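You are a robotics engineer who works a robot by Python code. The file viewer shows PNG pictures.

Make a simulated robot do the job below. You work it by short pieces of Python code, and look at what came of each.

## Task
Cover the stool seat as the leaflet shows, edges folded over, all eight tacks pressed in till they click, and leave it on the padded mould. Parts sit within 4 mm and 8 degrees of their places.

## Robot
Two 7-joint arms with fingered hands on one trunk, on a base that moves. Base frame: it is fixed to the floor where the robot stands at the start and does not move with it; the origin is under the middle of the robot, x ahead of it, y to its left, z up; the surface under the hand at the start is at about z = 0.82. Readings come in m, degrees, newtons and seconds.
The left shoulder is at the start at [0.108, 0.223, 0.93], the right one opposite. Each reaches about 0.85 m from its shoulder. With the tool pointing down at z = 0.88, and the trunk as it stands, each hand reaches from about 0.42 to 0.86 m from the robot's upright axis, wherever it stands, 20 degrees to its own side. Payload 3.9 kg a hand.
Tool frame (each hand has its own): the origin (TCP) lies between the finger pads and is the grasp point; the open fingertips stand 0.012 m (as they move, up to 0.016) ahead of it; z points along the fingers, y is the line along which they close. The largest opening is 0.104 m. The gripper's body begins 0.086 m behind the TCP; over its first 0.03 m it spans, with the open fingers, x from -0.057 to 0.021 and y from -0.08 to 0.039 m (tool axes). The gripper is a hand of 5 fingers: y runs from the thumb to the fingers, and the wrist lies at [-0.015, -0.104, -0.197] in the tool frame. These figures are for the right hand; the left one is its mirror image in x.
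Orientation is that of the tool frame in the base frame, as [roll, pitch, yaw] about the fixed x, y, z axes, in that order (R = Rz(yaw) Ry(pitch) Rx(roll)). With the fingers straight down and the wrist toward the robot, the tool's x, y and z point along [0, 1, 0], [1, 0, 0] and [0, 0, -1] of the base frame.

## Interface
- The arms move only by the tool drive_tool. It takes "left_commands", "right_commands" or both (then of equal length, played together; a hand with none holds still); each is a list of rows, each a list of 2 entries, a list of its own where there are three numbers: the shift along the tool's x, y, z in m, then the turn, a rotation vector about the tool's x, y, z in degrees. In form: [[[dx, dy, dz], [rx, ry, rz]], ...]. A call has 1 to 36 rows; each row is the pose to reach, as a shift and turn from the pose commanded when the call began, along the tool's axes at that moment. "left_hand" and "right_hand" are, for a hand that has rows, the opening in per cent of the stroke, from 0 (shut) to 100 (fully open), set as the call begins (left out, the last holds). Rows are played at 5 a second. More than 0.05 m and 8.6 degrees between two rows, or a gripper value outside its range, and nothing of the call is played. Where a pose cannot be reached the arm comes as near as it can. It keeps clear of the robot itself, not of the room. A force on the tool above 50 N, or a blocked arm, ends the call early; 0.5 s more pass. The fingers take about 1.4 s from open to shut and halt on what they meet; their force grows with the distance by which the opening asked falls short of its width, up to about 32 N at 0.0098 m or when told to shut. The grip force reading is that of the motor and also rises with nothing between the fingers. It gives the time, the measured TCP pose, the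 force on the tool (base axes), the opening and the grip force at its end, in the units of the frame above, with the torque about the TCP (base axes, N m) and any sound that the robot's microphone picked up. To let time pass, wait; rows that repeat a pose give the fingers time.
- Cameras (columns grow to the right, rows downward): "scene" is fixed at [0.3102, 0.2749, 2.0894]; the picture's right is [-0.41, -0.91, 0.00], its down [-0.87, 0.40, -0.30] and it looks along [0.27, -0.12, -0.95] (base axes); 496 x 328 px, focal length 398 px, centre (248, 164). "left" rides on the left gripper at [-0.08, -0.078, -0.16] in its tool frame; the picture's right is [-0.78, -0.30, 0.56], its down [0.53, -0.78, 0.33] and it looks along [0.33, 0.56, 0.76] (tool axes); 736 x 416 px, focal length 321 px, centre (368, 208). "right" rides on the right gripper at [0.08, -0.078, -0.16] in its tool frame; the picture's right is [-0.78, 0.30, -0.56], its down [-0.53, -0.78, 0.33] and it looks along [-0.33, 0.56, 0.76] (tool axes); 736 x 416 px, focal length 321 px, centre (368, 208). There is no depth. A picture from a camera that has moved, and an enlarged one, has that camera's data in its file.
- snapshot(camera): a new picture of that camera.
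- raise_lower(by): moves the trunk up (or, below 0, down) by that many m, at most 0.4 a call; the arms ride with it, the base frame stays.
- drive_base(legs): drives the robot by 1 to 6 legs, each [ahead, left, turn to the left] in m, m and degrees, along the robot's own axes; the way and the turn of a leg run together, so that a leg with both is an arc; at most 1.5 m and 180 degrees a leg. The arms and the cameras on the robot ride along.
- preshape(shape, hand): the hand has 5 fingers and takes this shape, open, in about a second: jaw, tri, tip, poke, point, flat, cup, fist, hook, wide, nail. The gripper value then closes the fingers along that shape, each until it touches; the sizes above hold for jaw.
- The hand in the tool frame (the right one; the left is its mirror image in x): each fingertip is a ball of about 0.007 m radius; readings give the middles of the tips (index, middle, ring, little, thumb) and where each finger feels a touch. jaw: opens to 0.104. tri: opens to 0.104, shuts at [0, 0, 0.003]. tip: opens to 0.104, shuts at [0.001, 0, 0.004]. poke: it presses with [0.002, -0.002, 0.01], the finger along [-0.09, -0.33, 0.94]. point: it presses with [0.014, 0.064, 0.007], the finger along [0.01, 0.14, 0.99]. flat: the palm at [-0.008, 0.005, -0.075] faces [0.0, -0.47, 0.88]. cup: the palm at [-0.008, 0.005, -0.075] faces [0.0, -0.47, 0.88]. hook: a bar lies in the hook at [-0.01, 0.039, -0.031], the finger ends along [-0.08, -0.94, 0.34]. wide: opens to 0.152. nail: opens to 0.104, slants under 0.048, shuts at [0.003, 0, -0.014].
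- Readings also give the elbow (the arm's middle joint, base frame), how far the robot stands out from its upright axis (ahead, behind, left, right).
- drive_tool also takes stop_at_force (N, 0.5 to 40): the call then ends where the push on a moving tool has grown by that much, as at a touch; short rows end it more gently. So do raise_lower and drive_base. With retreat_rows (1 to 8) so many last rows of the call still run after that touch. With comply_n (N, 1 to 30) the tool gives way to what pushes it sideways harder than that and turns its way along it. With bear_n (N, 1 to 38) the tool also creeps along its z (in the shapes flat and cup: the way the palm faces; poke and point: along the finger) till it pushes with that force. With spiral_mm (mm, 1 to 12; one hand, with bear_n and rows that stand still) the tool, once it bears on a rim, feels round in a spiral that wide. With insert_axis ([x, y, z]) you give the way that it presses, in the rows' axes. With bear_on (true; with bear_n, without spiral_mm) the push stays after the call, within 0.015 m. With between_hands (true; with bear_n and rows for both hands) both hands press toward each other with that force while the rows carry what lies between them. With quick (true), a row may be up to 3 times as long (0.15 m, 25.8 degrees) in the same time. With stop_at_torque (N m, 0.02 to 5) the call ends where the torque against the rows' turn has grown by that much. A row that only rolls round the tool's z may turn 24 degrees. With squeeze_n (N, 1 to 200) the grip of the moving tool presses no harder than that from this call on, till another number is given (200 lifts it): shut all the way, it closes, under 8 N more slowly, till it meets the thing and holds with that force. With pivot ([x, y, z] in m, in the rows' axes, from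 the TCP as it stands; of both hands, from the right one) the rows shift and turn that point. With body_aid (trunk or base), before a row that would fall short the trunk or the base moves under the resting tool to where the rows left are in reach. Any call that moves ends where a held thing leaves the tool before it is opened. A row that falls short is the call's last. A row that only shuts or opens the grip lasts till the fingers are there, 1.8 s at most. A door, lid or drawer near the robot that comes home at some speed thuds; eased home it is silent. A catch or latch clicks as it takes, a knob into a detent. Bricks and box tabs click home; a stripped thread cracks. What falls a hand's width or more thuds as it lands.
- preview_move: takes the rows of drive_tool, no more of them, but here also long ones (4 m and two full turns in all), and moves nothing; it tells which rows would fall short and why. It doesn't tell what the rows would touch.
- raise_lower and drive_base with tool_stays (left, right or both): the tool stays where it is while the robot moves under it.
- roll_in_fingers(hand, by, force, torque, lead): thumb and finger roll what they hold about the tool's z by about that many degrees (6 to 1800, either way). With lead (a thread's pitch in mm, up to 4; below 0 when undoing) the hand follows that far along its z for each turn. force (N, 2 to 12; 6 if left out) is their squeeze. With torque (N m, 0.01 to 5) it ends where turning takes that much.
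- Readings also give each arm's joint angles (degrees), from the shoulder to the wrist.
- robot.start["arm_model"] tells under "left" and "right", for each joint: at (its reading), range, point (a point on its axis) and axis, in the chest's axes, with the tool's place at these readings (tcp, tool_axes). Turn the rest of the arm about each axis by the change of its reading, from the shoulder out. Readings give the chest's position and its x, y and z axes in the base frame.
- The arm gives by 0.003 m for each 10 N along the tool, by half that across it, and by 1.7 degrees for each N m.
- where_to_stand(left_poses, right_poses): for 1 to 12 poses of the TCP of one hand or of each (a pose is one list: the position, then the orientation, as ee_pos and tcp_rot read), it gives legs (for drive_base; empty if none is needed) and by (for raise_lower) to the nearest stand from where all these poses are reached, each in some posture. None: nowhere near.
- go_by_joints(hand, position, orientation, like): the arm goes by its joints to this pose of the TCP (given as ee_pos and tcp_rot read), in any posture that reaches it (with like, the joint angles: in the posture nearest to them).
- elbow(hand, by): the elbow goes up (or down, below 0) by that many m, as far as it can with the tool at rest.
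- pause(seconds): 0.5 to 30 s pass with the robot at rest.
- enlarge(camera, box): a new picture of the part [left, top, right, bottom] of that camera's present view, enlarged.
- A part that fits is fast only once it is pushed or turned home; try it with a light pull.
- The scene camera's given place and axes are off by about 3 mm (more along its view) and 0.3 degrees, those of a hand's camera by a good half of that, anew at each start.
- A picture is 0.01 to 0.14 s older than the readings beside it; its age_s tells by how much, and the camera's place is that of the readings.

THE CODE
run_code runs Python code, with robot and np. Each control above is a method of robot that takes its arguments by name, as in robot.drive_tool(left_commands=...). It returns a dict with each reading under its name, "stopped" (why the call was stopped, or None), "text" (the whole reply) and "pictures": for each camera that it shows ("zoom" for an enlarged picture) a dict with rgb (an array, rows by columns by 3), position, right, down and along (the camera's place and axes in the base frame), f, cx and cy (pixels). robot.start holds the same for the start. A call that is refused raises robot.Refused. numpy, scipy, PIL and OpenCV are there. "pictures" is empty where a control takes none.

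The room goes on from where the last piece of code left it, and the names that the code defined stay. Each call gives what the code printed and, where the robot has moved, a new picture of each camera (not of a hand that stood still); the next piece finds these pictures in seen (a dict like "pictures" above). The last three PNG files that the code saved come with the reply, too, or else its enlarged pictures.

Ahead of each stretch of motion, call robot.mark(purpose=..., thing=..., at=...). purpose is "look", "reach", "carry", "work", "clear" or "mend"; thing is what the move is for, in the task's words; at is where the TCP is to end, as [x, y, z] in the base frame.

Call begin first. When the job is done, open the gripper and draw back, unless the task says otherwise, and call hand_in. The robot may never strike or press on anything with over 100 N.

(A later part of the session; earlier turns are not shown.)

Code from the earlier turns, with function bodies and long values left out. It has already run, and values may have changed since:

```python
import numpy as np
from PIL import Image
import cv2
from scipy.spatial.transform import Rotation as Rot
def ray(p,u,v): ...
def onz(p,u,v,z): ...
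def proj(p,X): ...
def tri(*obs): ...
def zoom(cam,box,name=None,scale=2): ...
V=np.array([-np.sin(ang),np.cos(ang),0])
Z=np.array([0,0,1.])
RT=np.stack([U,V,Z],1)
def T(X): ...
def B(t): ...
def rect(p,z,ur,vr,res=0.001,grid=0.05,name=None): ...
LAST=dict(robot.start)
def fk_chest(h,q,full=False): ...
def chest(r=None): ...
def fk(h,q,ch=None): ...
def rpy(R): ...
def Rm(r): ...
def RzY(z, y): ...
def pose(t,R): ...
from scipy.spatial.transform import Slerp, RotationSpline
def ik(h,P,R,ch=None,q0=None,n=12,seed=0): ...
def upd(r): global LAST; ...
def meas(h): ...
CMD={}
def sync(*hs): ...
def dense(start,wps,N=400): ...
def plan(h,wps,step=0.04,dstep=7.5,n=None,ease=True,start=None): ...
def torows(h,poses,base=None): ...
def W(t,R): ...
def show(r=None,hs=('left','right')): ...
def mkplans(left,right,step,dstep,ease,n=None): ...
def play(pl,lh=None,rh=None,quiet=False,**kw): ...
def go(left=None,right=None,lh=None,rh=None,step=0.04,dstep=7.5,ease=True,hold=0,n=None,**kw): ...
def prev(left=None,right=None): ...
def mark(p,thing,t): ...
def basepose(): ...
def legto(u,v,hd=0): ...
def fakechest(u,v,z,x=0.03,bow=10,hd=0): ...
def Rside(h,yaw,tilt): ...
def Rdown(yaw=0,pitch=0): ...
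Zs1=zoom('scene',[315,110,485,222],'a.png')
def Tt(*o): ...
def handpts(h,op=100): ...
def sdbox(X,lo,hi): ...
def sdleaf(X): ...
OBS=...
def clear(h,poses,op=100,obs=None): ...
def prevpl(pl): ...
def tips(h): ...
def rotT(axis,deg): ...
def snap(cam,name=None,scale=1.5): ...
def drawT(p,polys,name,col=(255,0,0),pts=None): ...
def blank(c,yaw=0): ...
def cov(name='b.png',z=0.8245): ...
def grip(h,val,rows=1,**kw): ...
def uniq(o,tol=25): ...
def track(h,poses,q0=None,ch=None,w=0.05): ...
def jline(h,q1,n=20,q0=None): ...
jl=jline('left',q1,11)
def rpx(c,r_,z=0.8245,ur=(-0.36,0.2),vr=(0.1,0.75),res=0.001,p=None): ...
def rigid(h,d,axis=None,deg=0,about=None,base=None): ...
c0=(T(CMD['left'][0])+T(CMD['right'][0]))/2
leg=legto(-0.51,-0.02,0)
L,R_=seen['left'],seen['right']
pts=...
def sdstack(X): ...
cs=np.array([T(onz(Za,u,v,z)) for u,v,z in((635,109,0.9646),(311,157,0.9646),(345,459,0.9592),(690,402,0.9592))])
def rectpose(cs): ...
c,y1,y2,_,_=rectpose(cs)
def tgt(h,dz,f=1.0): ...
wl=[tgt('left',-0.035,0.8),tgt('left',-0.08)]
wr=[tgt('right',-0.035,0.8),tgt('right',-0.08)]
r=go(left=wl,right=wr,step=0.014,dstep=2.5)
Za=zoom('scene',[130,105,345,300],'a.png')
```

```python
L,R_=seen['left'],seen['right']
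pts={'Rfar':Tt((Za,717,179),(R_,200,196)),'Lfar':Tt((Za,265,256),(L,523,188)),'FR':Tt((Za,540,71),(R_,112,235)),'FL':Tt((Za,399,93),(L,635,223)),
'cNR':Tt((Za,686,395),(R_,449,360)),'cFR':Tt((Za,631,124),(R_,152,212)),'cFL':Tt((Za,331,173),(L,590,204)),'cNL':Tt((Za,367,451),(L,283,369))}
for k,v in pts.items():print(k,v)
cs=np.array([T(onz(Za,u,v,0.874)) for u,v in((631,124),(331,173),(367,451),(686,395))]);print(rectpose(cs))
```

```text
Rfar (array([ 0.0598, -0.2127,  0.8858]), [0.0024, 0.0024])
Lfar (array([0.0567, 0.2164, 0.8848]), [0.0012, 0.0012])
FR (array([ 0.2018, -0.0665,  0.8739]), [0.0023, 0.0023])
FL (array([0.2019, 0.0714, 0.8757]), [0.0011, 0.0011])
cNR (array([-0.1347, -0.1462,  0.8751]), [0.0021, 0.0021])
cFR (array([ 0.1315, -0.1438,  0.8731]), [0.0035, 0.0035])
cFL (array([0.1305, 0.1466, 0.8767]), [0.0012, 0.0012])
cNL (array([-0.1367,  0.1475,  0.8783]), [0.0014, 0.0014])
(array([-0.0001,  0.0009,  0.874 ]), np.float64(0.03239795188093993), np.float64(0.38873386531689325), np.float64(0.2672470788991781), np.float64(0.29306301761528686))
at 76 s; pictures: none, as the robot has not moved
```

```python
r=go(left=[rigid('left',[0,0.0005,-0.0105])],right=[rigid('right',[0,-0.0005,-0.0105])],step=0.004,ease=False,stop_at_force=6)
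mark('clear','cover',[-0.06,-0.255,0.88])
pl={h:[CMD[h]]*2 for h in('left','right')}
r=play(pl,lh=16,rh=16,quiet=True)
r=go(left=[rigid('left',[-0.004,0.025,0.001]),rigid('left',[-0.012,0.05,0.012])],right=[rigid('right',[-0.004,-0.025,0.001]),rigid('right',[-0.012,-0.05,0.012])],step=0.014)
Za=zoom('scene',[130,105,345,300],'a.png')
```

```text
t=76.9 stopped: None
  left T [-0.0462  0.2136  0.8737] dcmd [0.1 0.  1.5] 0.4deg F [-0.1 -0.7  0.8] M [-0.01  0.03  0.02] w 0.0004 g 16.1 q [ 60  76 -77 110 102 -34 126]
  right T [-0.0535 -0.2139  0.8743] dcmd [ 0.4 -0.9  1. ] 0.4deg F [ 0.4  1.8 -0.7] M [ 0.01 -0.06 -0.03] w 0.0003 g 16.1 q [  83   73 -103  117  -94   25  -30]
  > left_touch: [[-0.0075, 0.0008, 0.0031], [0.0116, -0.0014, 0.0014], [0.0258, -0.0054, -0.0008], -, [0.0007, -0.0048, 0.0035]]
  > right_touch: [[0.0033, 0.0003, 0.004], [-0.0103, -0.0019, 0.003], [-0.0267, -0.0047, -0.0009], -, [0.0001, -0.0044, 0.0023]]
  > left joints allow a turn about the tool's z of: [20.0, -110.0]
  > right joints allow a turn about the tool's z of: [320.0, -10.0]
t=80.1 stopped: None
  left T [-0.0584  0.2652  0.8851] dcmd [-0.   1.6  0.9] 0.4deg F [ 0.8 -0.4 -1.2] M [-0.03 -0.01 -0.04] w 0.0167 g 0.1 q [ 58  82 -74 108 115 -37 112]
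  right T [-0.0656 -0.2653  0.8844] dcmd [ 0.3 -2.4 -0.9] 0.5deg F [ 0.2 -0.3 -0.4] M [-0.02  0.    0.  ] w 0.0175 g 0.1 q [  82   81 -100  116  -78   28  -49]
  > left joints allow a turn about the tool's z of: [30.0, -110.0]
  > right joints allow a turn about the tool's z of: [310.0, -20.0]
at 80 s; pictures: scene, right, left, a.png
```

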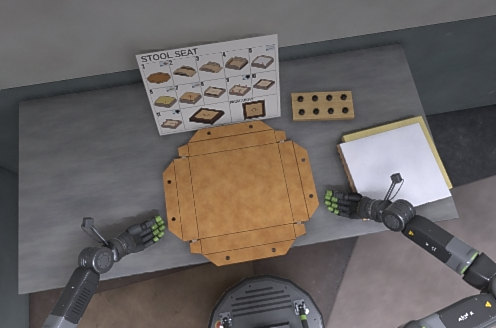

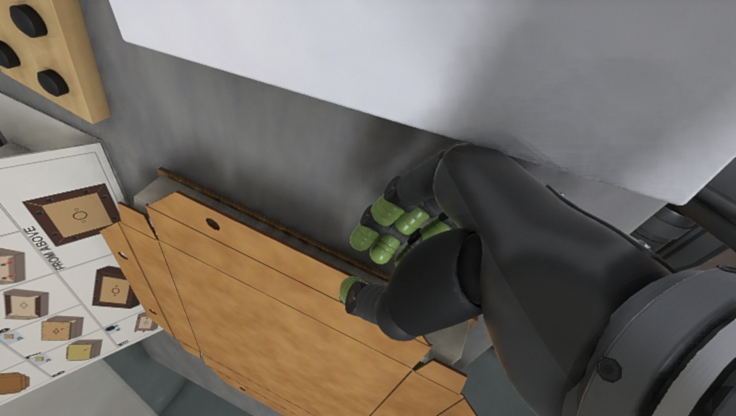

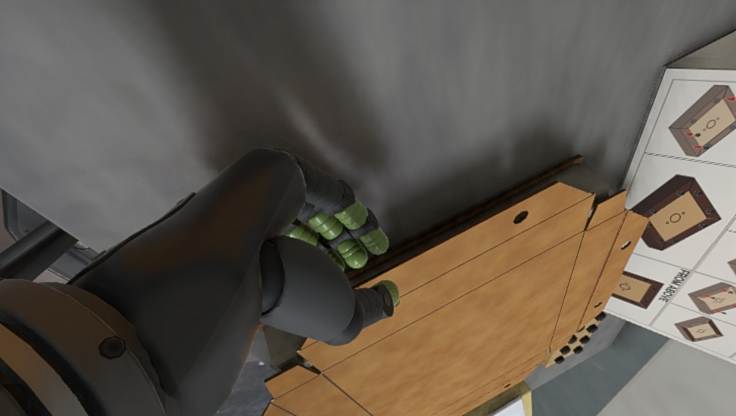

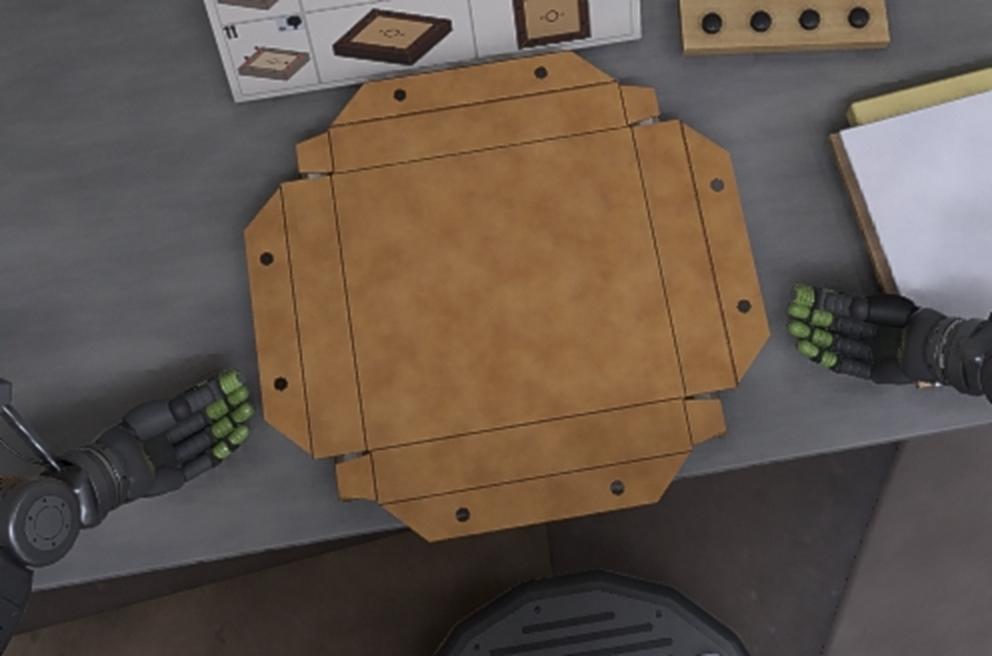

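```python
Zs2=zoom('scene',[315,110,485,222],'a.png')
d=cv2.addWeighted(Zs1['rgb'],0.5,Zs2['rgb'],0.5,0);Image.fromarray(d).save('b.png')
cs=np.array([T(onz(Za,u,v,0.873)) for u,v in((631,126),(332,174),(367,451),(684,397))]);print(rectpose(cs))
clear('right',[CMD['right']],16)
```

```text
(array([-0.001 ,  0.0013,  0.873 ]), np.float64(-0.24665931237733912), np.float64(0.159034823204781), np.float64(0.2666152316605595), np.float64(0.2916123148507722))
right 1 {'table': (0.0095, 0, [-0.046, 0.039, -0.035]), 'mould': (0.0704, 0, [-0.028, 0.015, 0.0]), 'leaflet': (0.3065, 0, [0.006, 0.015, 0.004]), 'stack': (-0.0106, 0, [0.003, 0.018, -0.088])}
at 80 s; pictures: a.png, b.png
```

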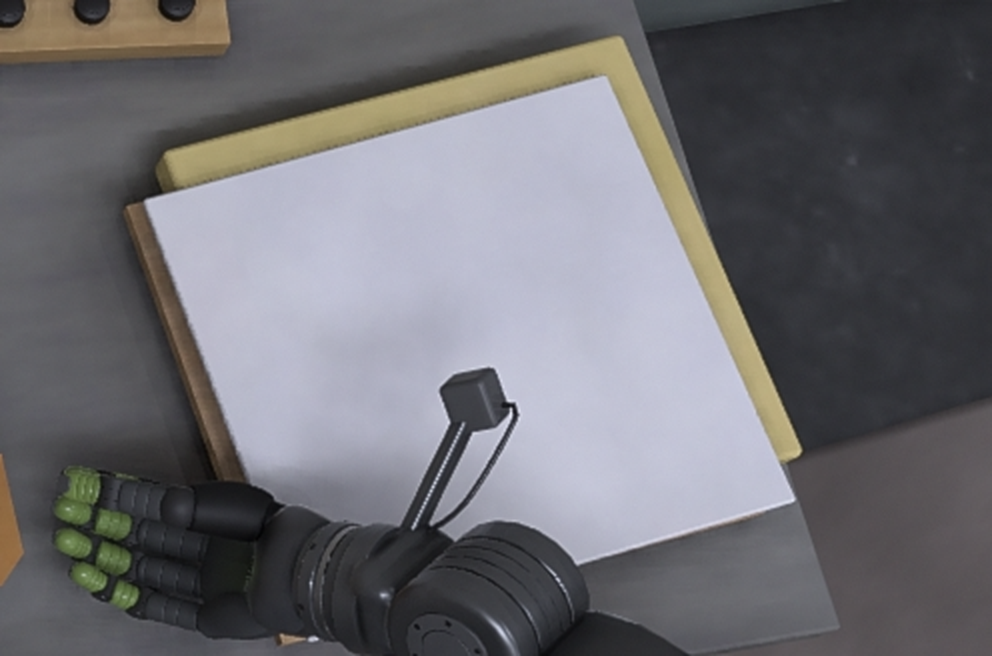

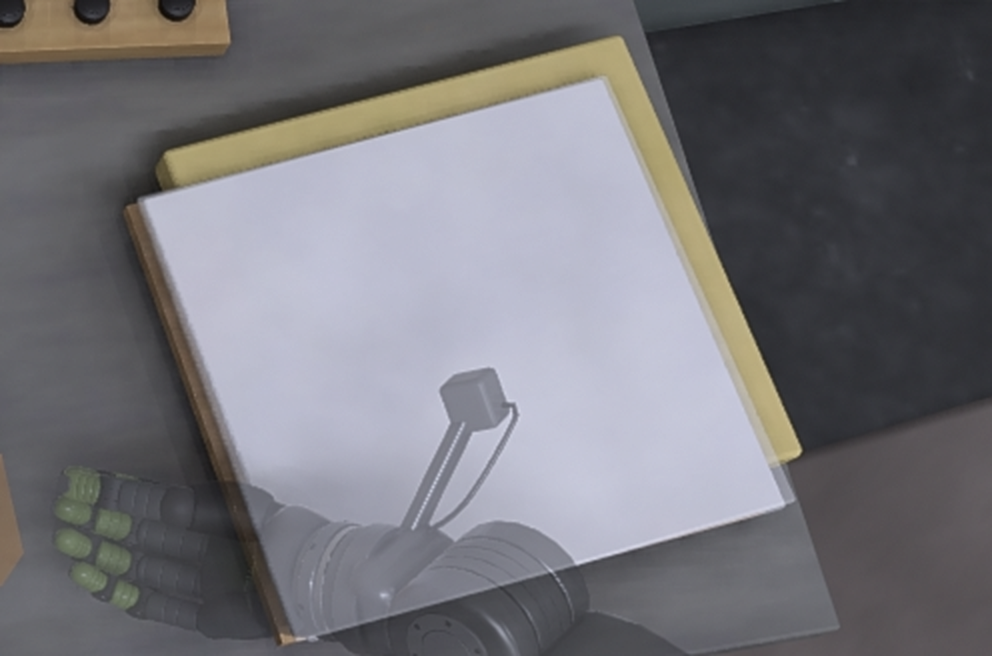

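```python
sync()
def at(tp,t,R): return (B(t)-R@np.array(tp,float),R)
Rl2=Rside('left',25,10);Rh=Rdown(40)
idxL=[-0.006,0.049,0.004]
def nearpt(th,r=0.046,v=0.075,off=0.008):
    t=np.radians(th);return [-0.1335-r*np.cos(t)-off*np.sin(t),v,0.872+r*np.sin(t)-off*np.cos(t)]
wl=[W([-0.13,0.275,0.912],Rl2),at(idxL,[-0.205,0.235,0.86],Rl2),at(idxL,[-0.205,0.16,0.854],Rl2),at(idxL,[-0.183,0.085,0.855],Rl2)]
wr=[(CMD['right'][0]+0.05*Z+0.012*V,CMD['right'][1]),W([-0.06,-0.17,0.975],Rside('right',35,45)),W([-0.02,-0.02,0.935],Rh),W([-0.015,0.01,0.895],Rh)]
pl=mkplans(wl,wr,0.04,7.5,True)
OBS2=dict(OBS);OBS2['cover']=lambda X:np.minimum.reduce([sdbox(X,[-0.132,-0.233,0.871],[0.132,0.235,0.873]),sdbox(X,[-0.221,-0.14,0.871],[0.221,0.14,0.873]),sdbox(X,[-0.18,-0.177,0.871],[0.18,0.178,0.873])])
clear('left',pl['left'][2:],80,OBS2);clear('right',pl['right'][1:],16,OBS2);prevpl(pl)
arc=[at(idxL,nearpt(t),Rl2) for t in range(0,111,10)]
prev(left=arc)
for h in pl:
    for e,q in track(h,pl[h])[::4]: print(h,round(e,1),q.round())
```

```text
left 30 {'table': (0.0071, 0, [0.046, 0.057, -0.035]), 'mould': (0.011, 29, [-0.006, 0.049, 0.004]), 'leaflet': (0.3091, 0, [-0.006, 0.049, 0.004]), 'stack': (0.427, 29, [-0.0, -0.049, 0.003]), 'cover': (-0.011, 29, [-0.01, 0.042, -0.058])}
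right 31 {'table': (0.06, 30, [0.006, 0.015, 0.004]), 'mould': (0.013, 30, [0.006, 0.015, 0.004]), 'leaflet': (0.2133, 30, [-0.046, 0.039, -0.035]), 'stack': (0.0352, 0, [0.01, 0.028, -0.08]), 'cover': (0.011, 30, [0.006, 0.015, 0.004])}
left hand would fall short: row 24, 25, 26, 27, 28, 29, 30, 31, 32 (row 24: joint 4 at its end (1 is at the shoulder); short by 0.011 m and 0.0 degrees; the last pose is in reach with the trunk moved by 0.05 m; with body_aid the robot looks for a place from which the rows are in reach)
left hand would fall short: row 1, 2, 3, 4, 5, 6, 7 (row 1: joint 4, 7 at its end (1 is at the shoulder); short by 0.012 m and 1.0 degrees; another posture of the arm reaches the last pose; with body_aid the robot looks for a place from which the rows are in reach)
left fingertips at the last pose, as now bent (base frame): [[0.493, 0.27, 0.951], [0.476, 0.267, 0.951], [0.46, 0.268, 0.951], [0.443, 0.278, 0.951], [0.488, 0.264, 0.981]]
left 0.0 [ 58.  82. -73. 106. 117. -39. 112.]
left 0.0 [ 57.  89. -72. 112. 121. -43. 115.]
left 0.0 [ 56.  95. -72. 118. 124. -44. 116.]
left 0.0 [ 55. 101. -75. 126. 124. -38. 116.]
left 0.0 [ 52. 102. -75. 134. 117. -32. 124.]
left 0.0 [ 49.  97. -72. 139.  99. -30. 144.]
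left 0.0 [ 48.  89. -70. 143.  80. -33. 165.]
left 0.0 [ 12.  67. -26. 143.  70. -56. 172.]
right 0.0 [ 84.  80. -98. 116. -79.  32. -44.]
right 0.0 [ 99.  63. -92. 119. -89.  69.  -4.]
right 0.0 [106.  44. -95. 110. -85.  84.  -2.]
right 0.0 [107.  40. -97. 111. -92.  82. -26.]
right 0.0 [ 107.   38.  -99.  111. -100.   77.  -50.]
right 0.0 [ 106.   37. -100.  110. -106.   71.  -76.]
right 0.0 [ 104.   34. -100.  108. -109.   63. -104.]
right 0.0 [ 102.   28. -100.  102. -108.   54. -132.]
at 80 s; pictures: scene
```

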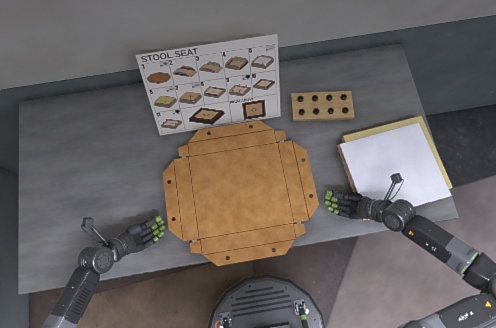

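```python
Rl2=Rside('left',15,2)
wl=[W([-0.13,0.275,0.918],Rl2),at(idxL,[-0.205,0.235,0.858],Rl2),at(idxL,[-0.205,0.17,0.853],Rl2),at(idxL,[-0.186,0.10,0.853],Rl2)]
wr=[(CMD['right'][0]+0.05*Z+0.012*V,CMD['right'][1]),W([-0.06,-0.17,0.975],Rside('right',35,45)),W([-0.02,-0.01,0.935],Rh),W([-0.015,0.02,0.895],Rh)]
pl=mkplans(wl,wr,0.04,7.5,True)
clear('left',pl['left'][3:],80,OBS2);prevpl(pl)
arc=[at(idxL,nearpt(t,v=0.10),Rl2) for t in range(0,111,10)]
prev(left=[w for w in wl]+arc)
```

```text
left 29 {'table': (0.0125, 28, [-0.01, 0.057, -0.035]), 'mould': (0.014, 28, [-0.006, 0.049, 0.004]), 'leaflet': (0.3151, 0, [-0.006, 0.049, 0.004]), 'stack': (0.4512, 28, [0.011, 0.049, 0.004]), 'cover': (0.0062, 28, [0.01, 0.042, -0.058])}
every row is in reach
every row is in reach
left fingertips at the last pose, as now bent (base frame): [[0.499, 0.298, 0.951], [0.482, 0.299, 0.951], [0.466, 0.303, 0.951], [0.451, 0.315, 0.949], [0.493, 0.298, 0.982]]
at 80 s; pictures: scene
```

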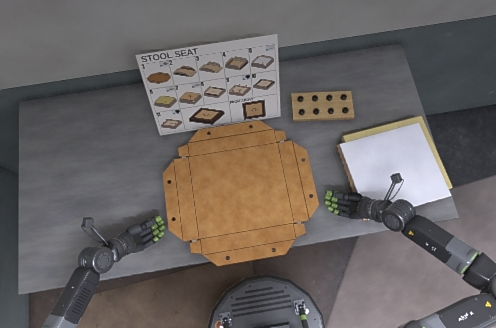

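```python
wl=[rigid('left',[-0.012,0.003,0.03])]+wl
pl=mkplans(wl,wr,0.04,7.5,True)
mark('reach','cover',T(wl[-1][0]))
r=play(pl,lh=80,rh=50)
sync('right')
r=go(right=[rigid('right',[0,0,-0.0135])],step=0.003,ease=False,stop_at_force=3)
print(tips('left'),tips('right'))
Za=zoom('scene',[130,105,345,300],'a.png')
```

```text
t=87.7 stopped: None
  left T [-0.1935  0.0992  0.9019] dcmd [-1.1 -1.5 -0.2] 0.3deg F [1.1 0.1 0.7] M [-0.01  0.02 -0.03] w 0.0834 g 0.0 q [ 55  80 -78 137  92 -29 147]
  right T [-0.0181  0.0204  0.8978] dcmd [-3.1  0.4  2.8] 0.4deg F [ 1.1  0.1 -0.9] M [-0.01  0.04  0.  ] w 0.0503 g 0.0 q [ 101   20 -106   98 -114   48 -130]
  > left joints allow a turn about the tool's z of: [360.0, -100.0]
  > right joints allow a turn about the tool's z of: [160.0, -20.0]
t=89.6 stopped: stopped in row 5 (right hand): the force on the tool changed by as much as was asked; the commanded pose now lies on the row's line, as far along as the tool got
  right T [-0.0162  0.0219  0.8841] dcmd [ 1.9  1.5 -0.2] 0.1deg F [-0.3  0.5  1.1] M [ 0.   -0.01  0.03] w 0.0516 g 0.0 q [  99   20 -106   98 -115   48 -130]
  > right_touch: [-, [-0.0072, 0.0321, 0.0117], -, -, -]
  > right joints allow a turn about the tool's z of: [160.0, -20.0]
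  > stopped in row 5 (right hand): the force on the tool changed by as much as was asked; the commanded pose now lies on the row's line, as far along as the tool got
[[-0.1868  0.0985  0.8541]
 [-0.2035  0.0945  0.8521]
 [-0.2203  0.0942  0.8525]
 [-0.2383  0.1042  0.8536]
 [-0.1921  0.0941  0.9519]] [[ 0.0044  0.0487  0.8801]
 [ 0.0157  0.0347  0.88  ]
 [ 0.0289  0.0229  0.8844]
 [ 0.0385  0.0129  0.8963]
 [-0.0425 -0.0009  0.8818]]
at 90 s; pictures: scene, right, left, a.png
```

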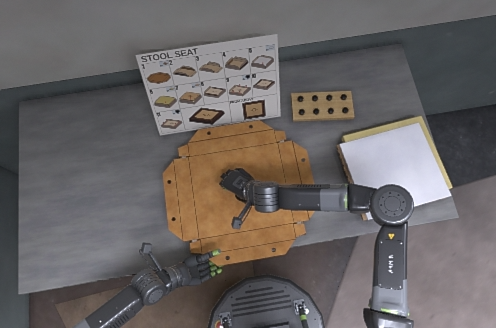

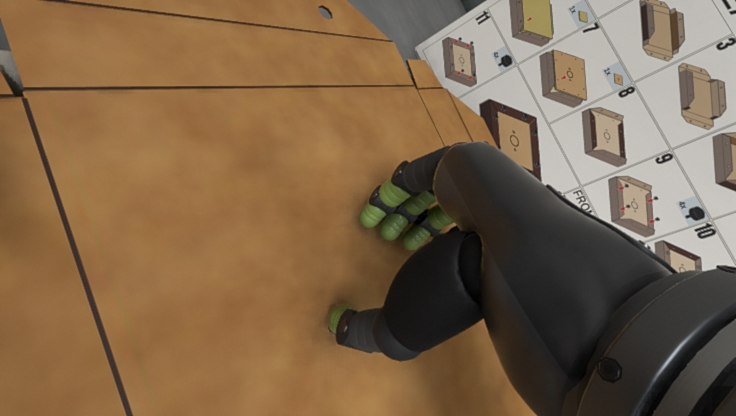

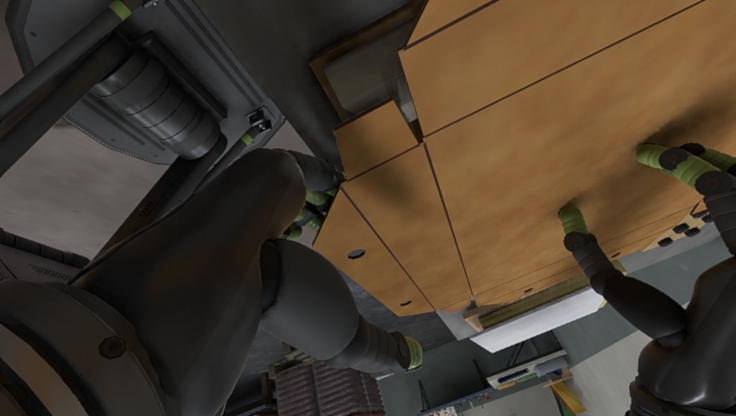

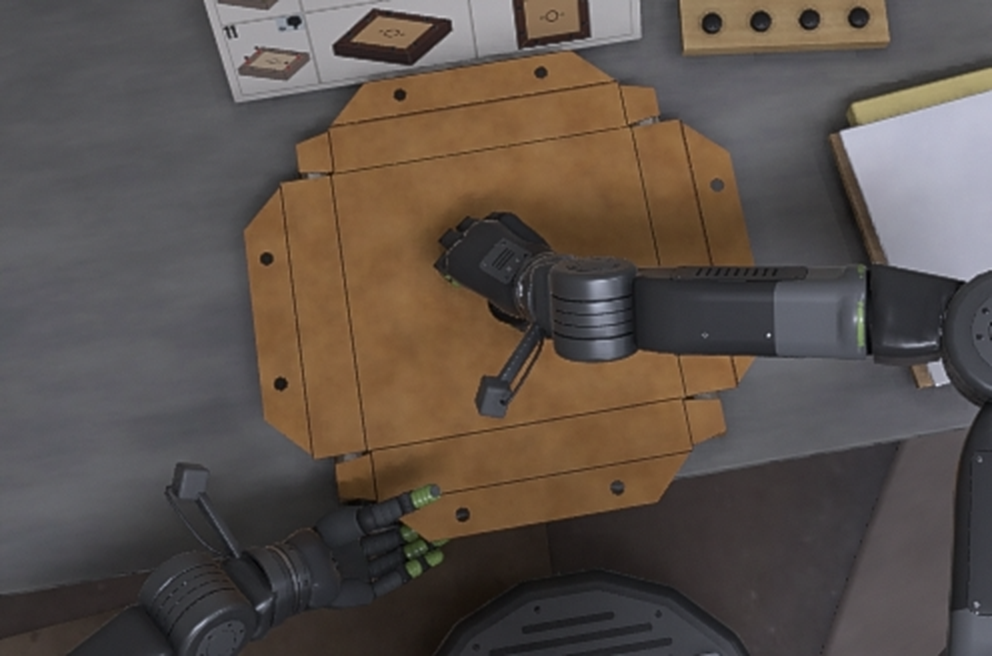

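```python
mark('work','cover',T(at(idxL,nearpt(100,v=0.10),Rl2)[0]))
arc=[at(idxL,nearpt(t,r=0.051 if t<20 else 0.047,v=0.10),Rl2) for t in (-4,0,8,18,28,38,48,55)]
hr=rigid('right',[0,0,-0.0012])
r=play({'left':arc,'right':[hr]*len(arc)})
Za=zoom('scene',[130,105,345,300],'a.png')
```

```text
t=91.7 stopped: None
  left T [-0.1753  0.098   0.9562] dcmd [-1.9 -2.7  1.2] 0.4deg F [-0.9 -0.  -2.8] M [0.04 0.07 0.01] w 0.084 g 0.0 q [ 61  80 -71 137 100 -37 150]
  right T [-0.0163  0.0216  0.8841] dcmd [-0.1 -0.3  1.2] 0.2deg F [0.9 0.4 3.8] M [-0.06  0.09  0.03] w 0.0513 g 0.1 q [  99   20 -106   97 -115   48 -130]
  > left_touch: [[-0.0094, 0.046, 0.0046], -, -, -, -]
  > right_touch: [-, -, -, -, [0.0033, -0.0367, 0.012]]
  > left joints allow a turn about the tool's z of: [10.0, -90.0]
  > right joints allow a turn about the tool's z of: [160.0, -20.0]
at 92 s; pictures: scene, left, a.png
```

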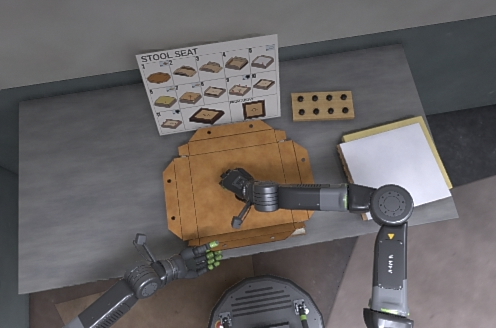

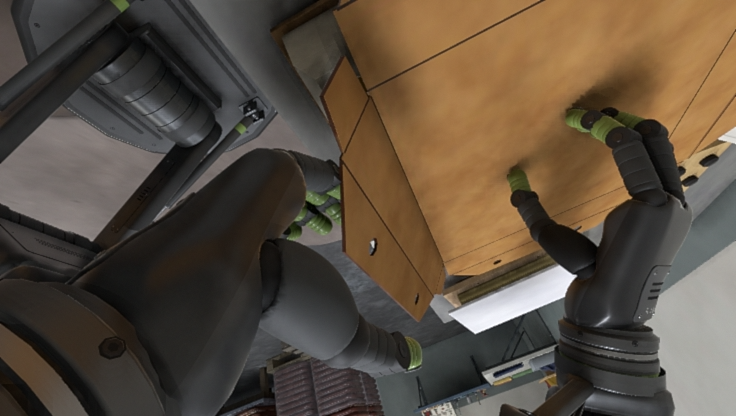

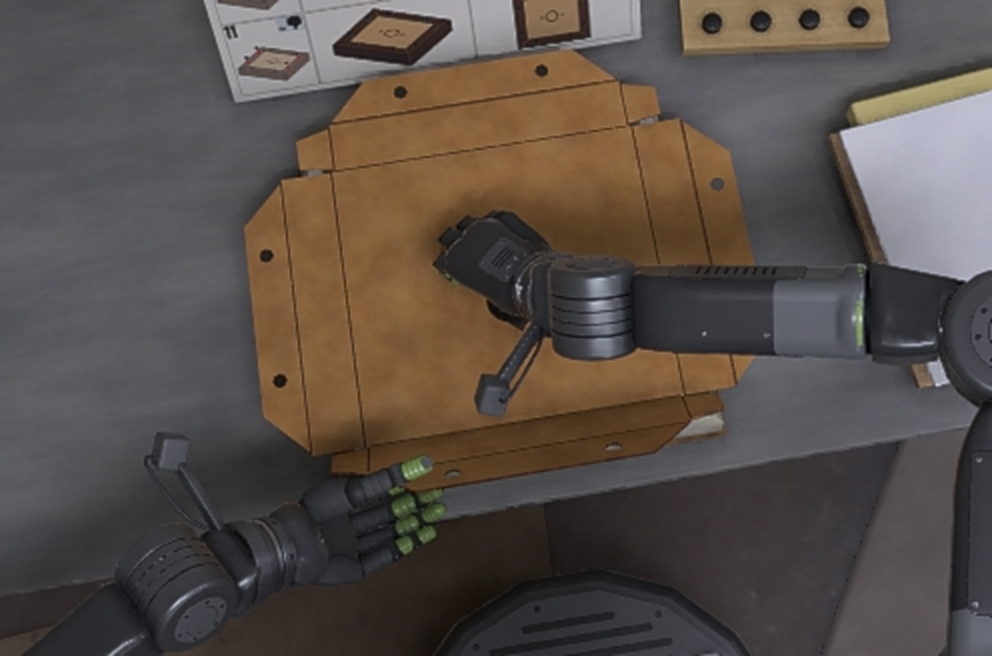

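```python
hr=rigid('right',[0,0,-0.0018])
arc=[at(idxL,nearpt(t,r=0.045,v=0.10),Rl2) for t in (56,64,74,84,94,103,109)]
r=play({'left':arc,'right':[hr]*len(arc)})
Za=zoom('scene',[130,105,345,300],'a.png');pl1=snap('left','b.png')
```

```text
t=93.7 stopped: None
  left T [-0.1326  0.0987  0.9649] dcmd [ 0.2 -1.9 -1.4] 0.2deg F [-1.5 -0.9 -0.5] M [-0.05  0.09 -0.04] w 0.084 g 0.1 q [ 63  75 -69 130 104 -42 148]
  right T [-0.0171  0.0214  0.884 ] dcmd [-0.9 -0.5  2.9] 0.2deg F [0.6 1.4 4. ] M [ 0.01  0.   -0.03] w 0.0513 g 0.1 q [  99   20 -106   98 -116   48 -130]
  > left_touch: [[-0.0103, 0.0517, 0.0118], -, -, -, -]
  > right_touch: [-, [-0.0093, 0.033, 0.0121], -, -, [0.0044, -0.0373, 0.0121]]
  > left joints allow a turn about the tool's z of: [360.0, -90.0]
  > right joints allow a turn about the tool's z of: [160.0, -20.0]
at 94 s; pictures: scene, left, a.png, b.png
```

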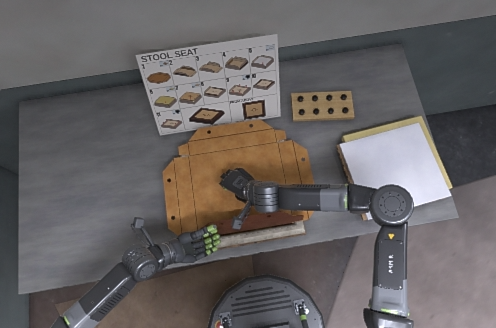

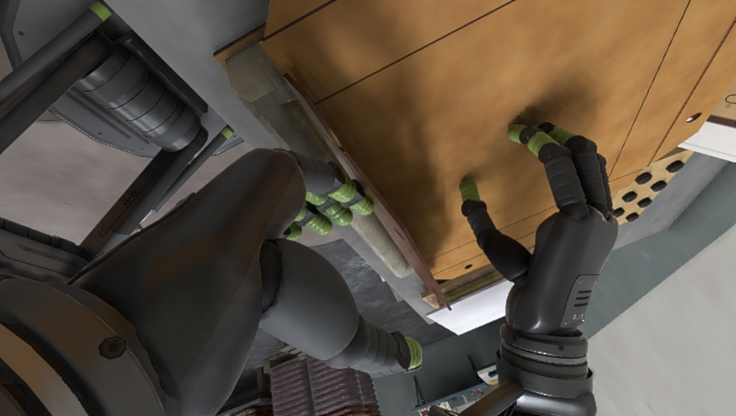

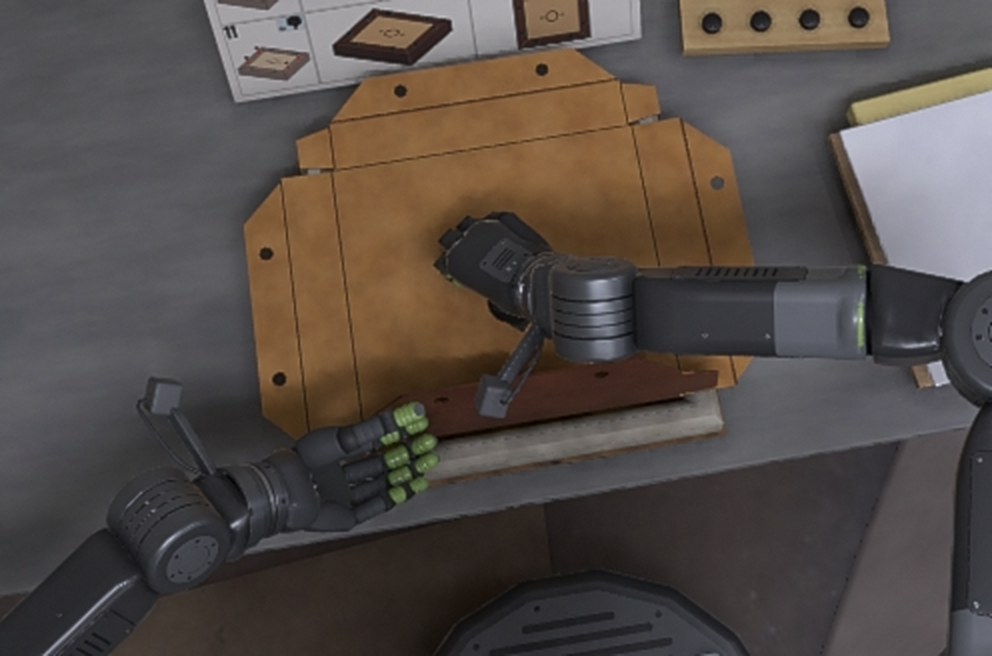

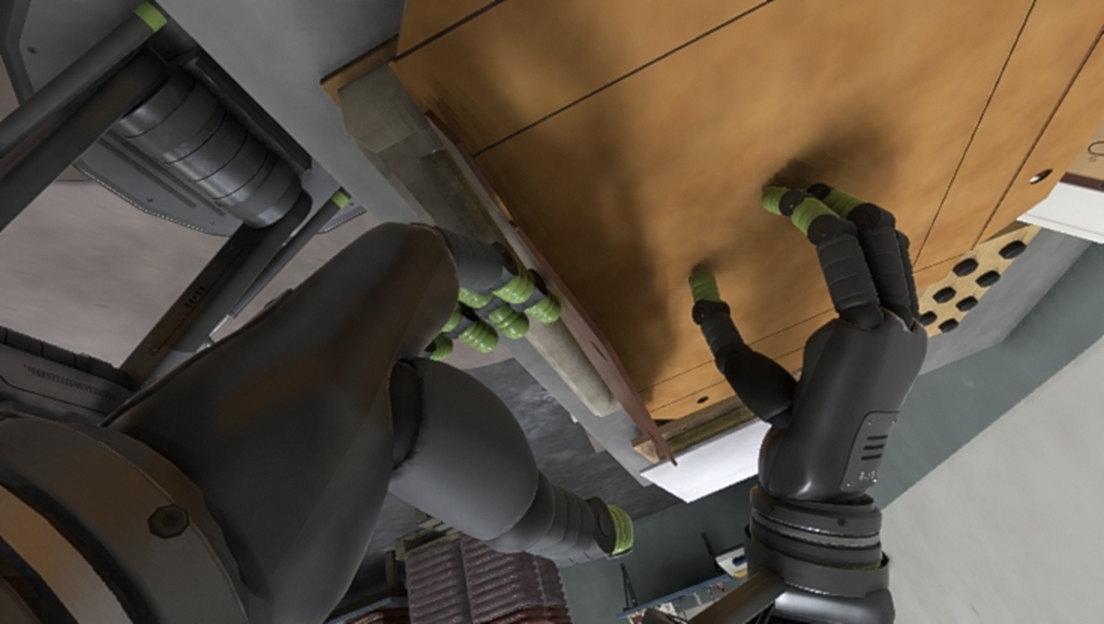

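```python
def wallang(p,u,v,hinge_u,r,sgn=-1):
    # find angle of a point at radius r from a hinge along v
    o,d=ray(p,u,v);o=T(o);d=d@RT
    s=np.linspace(0.02,1.5,15000);X=o+np.outer(s,d);e=np.hypot(X[:,0]-hinge_u,X[:,2]-0.872)-r
    ii=np.where(np.sign(e[1:])!=np.sign(e[:-1]))[0]
    return [(round(float(np.degrees(np.arctan2(X[i,2]-0.872,sgn*(X[i,0]-hinge_u)))),1),X[i].round(4).tolist()) for i in ii]
print('held',wallang(Za,601,374,-0.130,0.070))
mark('clear','cover',T(rigid('left',[-0.04,0.02,0.005])[0]))
r=go(left=[rigid('left',[-0.02,0.0,0.0]),rigid('left',[-0.04,0.02,0.005])],step=0.012)
Za=zoom('scene',[130,105,345,300],'a.png');pl1=snap('left','b.png')
```

```text
held [(105.1, [-0.1117, -0.0675, 0.9396]), (-123.9, [-0.091, -0.0777, 0.8139])]
t=95.2 stopped: None
  left T [-0.1727  0.1185  0.9719] dcmd [ 0.1 -2.1  0.6] 0.4deg F [-0.5 -0.2  0.2] M [-0.05  0.01 -0.04] w 0.0836 g 0.2 q [ 61  84 -68 136 108 -40 143]
  > right_touch: [-, [-0.0089, 0.0311, 0.0123], -, -, [0.0041, -0.0373, 0.012]]
  > left joints allow a turn about the tool's z of: [20.0, -90.0]
at 95 s; pictures: scene, left, a.png, b.png
```

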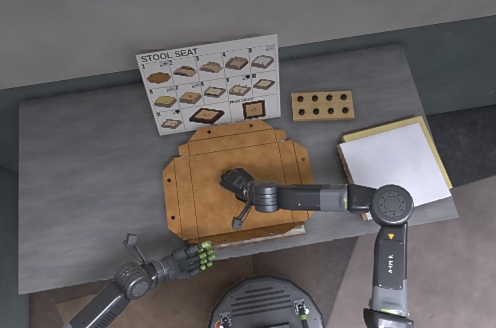

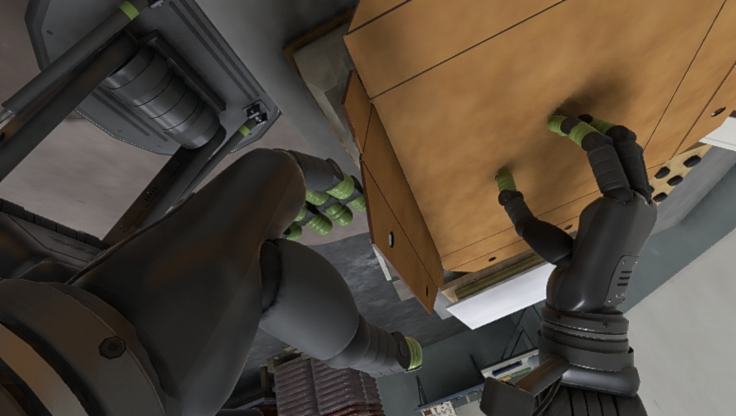

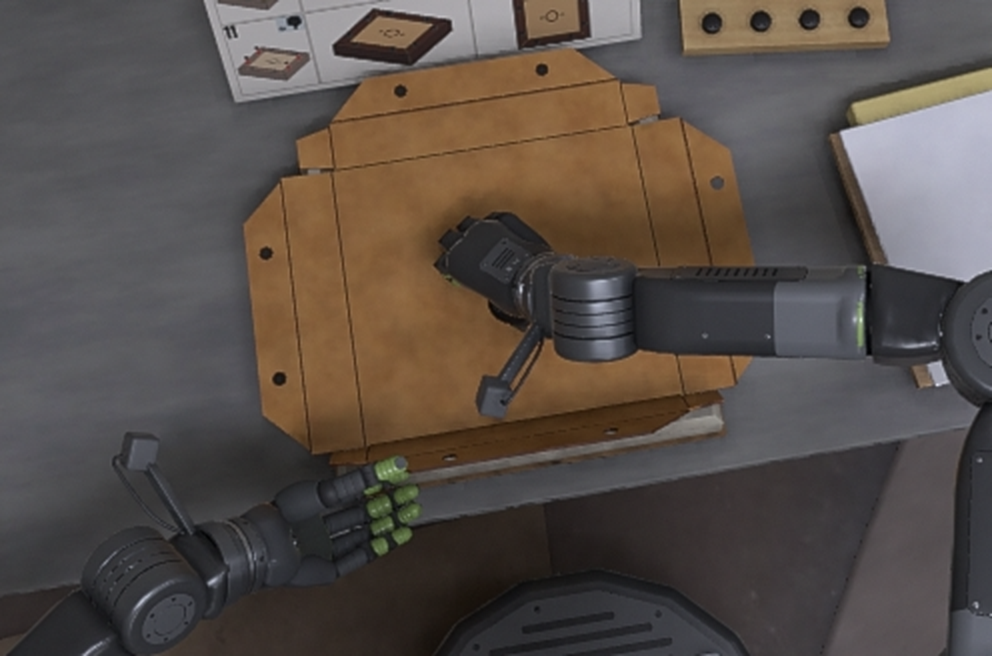

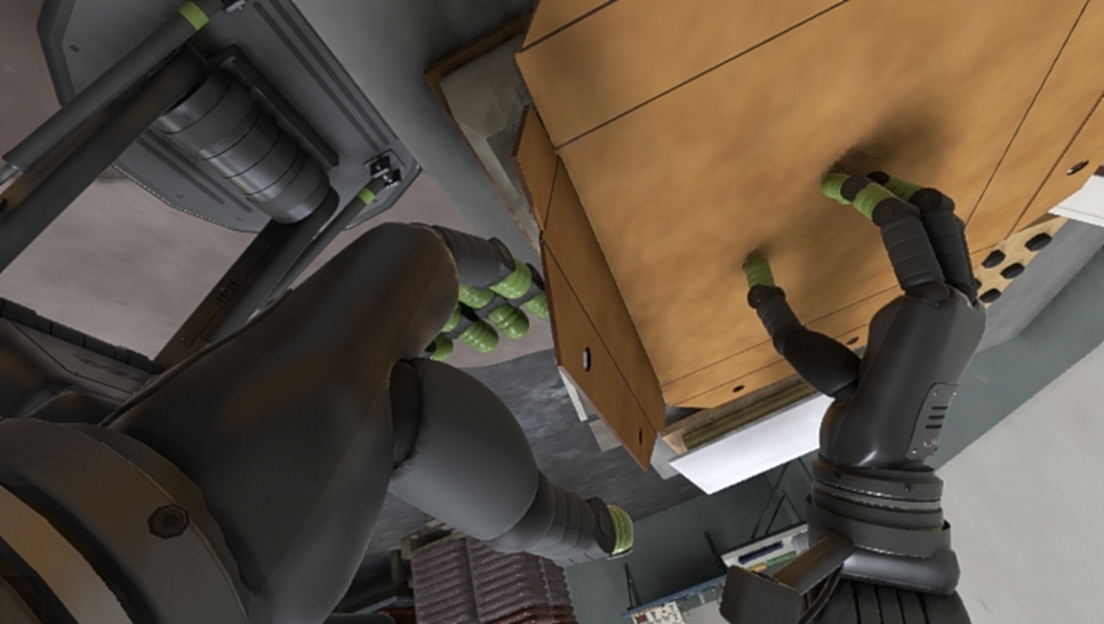

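```python
print(wallang(Za,611,431,-0.130,0.070),wallang(Za,449,457,-0.130,0.070))
print(Tt((Za,449,457),(pl1,587,359)),Tt((Za,611,431),(pl1,640,437)))
print(tips('left'),LAST.get('left_touch'))
```

```text
[(63.9, [-0.1608, -0.0675, 0.9349]), (-77.8, [-0.1448, -0.078, 0.8036])] [(64.9, [-0.1598, 0.0728, 0.9354]), (-78.8, [-0.1436, 0.0783, 0.8034])]
(array([-0.1615,  0.0734,  0.9318]), [0.0023, 0.0023]) (array([-0.1628, -0.0674,  0.9322]), [0.0023, 0.0023])
[[-0.166   0.1186  0.9227]
 [-0.1829  0.114   0.9222]
 [-0.1997  0.1136  0.9226]
 [-0.2176  0.1236  0.9237]
 [-0.1714  0.1135  1.022 ]] [[-0.0103, 0.0517, 0.0118], None, None, None, None]
at 95 s; pictures: none, as the robot has not moved
```

```python
def upd(r):
    global LAST
    LAST={**{k:v for k,v in LAST.items() if 'touch' not in k},**{k:v for k,v in r.items() if k not in('pictures',)}}
    return r
def handhand(pl_l,pl_r,opl=100,opr=100):
    a=handpts('left',opl);b=handpts('right',opr);best=(9,)
    n=max(len(pl_l),len(pl_r))
    for i in range(n):
        P,R=pl_l[min(i,len(pl_l)-1)];Q,S_=pl_r[min(i,len(pl_r)-1)]
        A=P+a[:,:3]@R.T;Bq=Q+b[:,:3]@S_.T
        d=np.linalg.norm(A[:,None]-Bq[None],axis=-1)-a[:,3:]-b[:,3]
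        j,k=np.unravel_index(d.argmin(),d.shape)
        if d[j,k]<best[0]:best=(round(float(d[j,k]),4),i,a[j,:3].round(3).tolist(),b[k,:3].round(3).tolist())
    print('hand-hand',best)
tipH=[0.0,0.025,-0.01]
def farpt(th,r=0.065,v=0.09,off=0.008):
    t=np.radians(th);return [0.1355+r*np.cos(t)+off*np.sin(t),v,0.872+r*np.sin(t)-off*np.cos(t)]
for yaw,pit in((-20,10),(-25,15),(-30,10),(-15,0),(-25,0)):
    Rk=Rdown(yaw,pit)
    arc=[at(tipH,farpt(t,r=0.065-0.015*t/105),Rk) for t in range(0,106,15)]
    print(yaw,pit,[round(e,1) for e,q in track('left',arc,q0=[84,2,-87,33,73,-47,16])]);handhand(arc,[CMD['right']],60,50)
```

```text
-20 10 [np.float64(0.0), np.float64(0.0), np.float64(0.0), np.float64(0.0), np.float64(0.0), np.float64(0.0), np.float64(0.0), np.float64(0.0)]
hand-hand (0.0141, 0, [-0.085, -0.085, -0.17], [0.003, 0.018, -0.088])
-25 15 [np.float64(0.0), np.float64(0.0), np.float64(0.0), np.float64(0.0), np.float64(0.0), np.float64(0.0), np.float64(0.0), np.float64(0.0)]
hand-hand (0.0092, 0, [-0.085, -0.085, -0.17], [0.003, 0.018, -0.088])
-30 10 [np.float64(0.0), np.float64(0.0), np.float64(0.0), np.float64(0.0), np.float64(0.0), np.float64(0.0), np.float64(0.0), np.float64(0.0)]
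hand-hand (0.0261, 0, [-0.085, -0.085, -0.17], [0.003, 0.018, -0.088])
-15 0 [np.float64(0.0), np.float64(0.0), np.float64(0.0), np.float64(0.0), np.float64(0.0), np.float64(0.0), np.float64(0.0), np.float64(0.0)]
hand-hand (0.0331, 0, [-0.085, -0.085, -0.17], [-0.038, 0.018, -0.088])
-25 0 [np.float64(0.0), np.float64(0.0), np.float64(0.0), np.float64(0.0), np.float64(0.0), np.float64(0.0), np.float64(0.0), np.float64(0.0)]
hand-hand (0.0409, 0, [-0.085, -0.085, -0.17], [-0.038, 0.018, -0.088])
at 95 s; pictures: none, as the robot has not moved
```

```python
sync('left')
Rk=Rdown(-15,3)
Rmid=Slerp([0,1],Rot.from_matrix([CMD['left'][1],Rk]))
for wl in([(B([-0.16,0.20,1.0]),Rmid(0.15).as_matrix()),(B([-0.03,0.25,1.0]),Rmid(0.6).as_matrix()),W([0.15,0.22,0.94],Rk)],
          [(B([-0.15,0.20,1.0]),jl[8][1]),(B([-0.06,0.24,1.0]),jl[5][1]),(B([0.05,0.24,0.98]),jl[2][1]),W([0.15,0.22,0.94],Rk)]):
    pl=mkplans(wl,None,0.04,7.5,True)
    OBS2['nearwall']=lambda X:sdbox(X,[-0.172,-0.177,0.87],[-0.13,0.14,0.953])
    clear('left',pl['left'][2:],100,OBS2);handhand(pl['left'],[CMD['right']],100,50);prevpl(pl)
    for e,q in track('left',pl['left'])[::5]: print(round(e,1),q.round())
```

```text
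left 19 {'table': (0.1021, 0, [0.046, 0.063, -0.035]), 'mould': (0.0647, 0, [0.028, 0.059, 0.0]), 'leaflet': (0.0758, 18, [0.028, 0.059, 0.0]), 'stack': (0.5202, 18, [-0.085, -0.085, -0.17]), 'cover': (0.0539, 18, [-0.0, -0.059, 0.003]), 'nearwall': (0.0544, 0, [0.011, 0.059, 0.004])}
hand-hand (0.0713, 0, [-0.0, -0.059, 0.003], [0.085, -0.085, -0.17])
every row is in reach
0.0 [ 62.  85. -66. 133. 114. -44. 134.]
0.0 [ 69.  83. -60. 116. 114. -70.  99.]
0.0 [ 78.  67. -61. 100.  97. -80.  71.]
0.0 [ 84.  53. -67.  86.  80. -74.  41.]
0.0 [ 83.  39. -72.  69.  69. -59.  15.]
left 19 {'table': (0.1029, 18, [-0.0, -0.059, 0.003]), 'mould': (0.0647, 0, [0.028, 0.059, 0.0]), 'leaflet': (0.0758, 18, [0.028, 0.059, 0.0]), 'stack': (0.5202, 18, [-0.085, -0.085, -0.17]), 'cover': (0.0539, 18, [-0.0, -0.059, 0.003]), 'nearwall': (0.0569, 0, [0.011, 0.059, 0.004])}
hand-hand (0.0708, 0, [-0.0, -0.059, 0.003], [0.085, -0.085, -0.17])
every row is in reach
0.0 [ 62.  85. -66. 132. 114. -45. 135.]
0.0 [ 70.  80. -60. 112. 113. -71.  98.]
0.0 [ 79.  64. -61.  95.  99. -81.  67.]
0.0 [ 83.  54. -66.  86.  84. -74.  38.]
0.0 [ 83.  39. -72.  69.  69. -59.  15.]
at 95 s; pictures: scene
```

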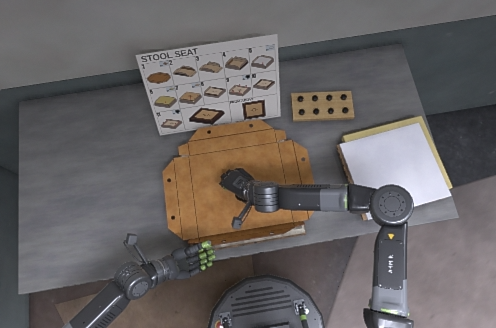

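```python
wl=[(B([-0.175,0.19,0.995]),Rmid(0.1).as_matrix()),(B([-0.03,0.25,1.0]),Rmid(0.6).as_matrix()),W([0.15,0.22,0.935],Rk)]
mark('reach','cover',[0.175,0.09,0.845])
r=go(left=wl)
r=upd(robot.preshape(shape='hook',hand='left'));show(r,('left',))
print(LAST['left_fingertips']);print(tips('left'))
pr=zoom('right',[200,0,520,180],'a.png',1.5)
Za=zoom('scene',[130,105,345,300],'b.png')
```

```text
t=99.8 stopped: None
  left T [0.1499 0.2184 0.9346] dcmd [-0.1 -1.6 -0.4] 0.3deg F [ 0.2 -0.   1. ] M [ 0.02 -0.01 -0.01] w 0.0841 g 0.1 q [ 81  40 -69  72  66 -60  17]
  > right_touch: [-, [-0.0101, 0.0317, 0.0122], -, -, [0.0036, -0.0381, 0.012]]
  > left joints allow a turn about the tool's z of: [60.0, -110.0]
t=101.4 stopped: None
  left T [0.1497 0.2185 0.9349] dcmd [-0.3 -1.5 -0.1] 0.1deg F [-0.7 -0.4  0.2] M [-0.04  0.02  0.01] w 0.0399 g 0.1 q [ 81  40 -69  72  66 -60  17]
  > right_touch: [-, [-0.0098, 0.0317, 0.0124], -, -, [0.0041, -0.0381, 0.0123]]
[[-0.0086, 0.035, -0.0153], [0.0111, 0.0398, -0.0084], [0.0299, 0.0317, -0.0145], [0.0475, 0.0232, -0.0283], [-0.0483, 0.049, -0.0419]]
[[0.1804 0.2013 0.952 ]
 [0.1905 0.219  0.9454]
 [0.1873 0.2393 0.951 ]
 [0.183  0.2587 0.9643]
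 [0.1823 0.1597 0.9794]]
at 101 s; pictures: scene, left, a.png, b.png
```

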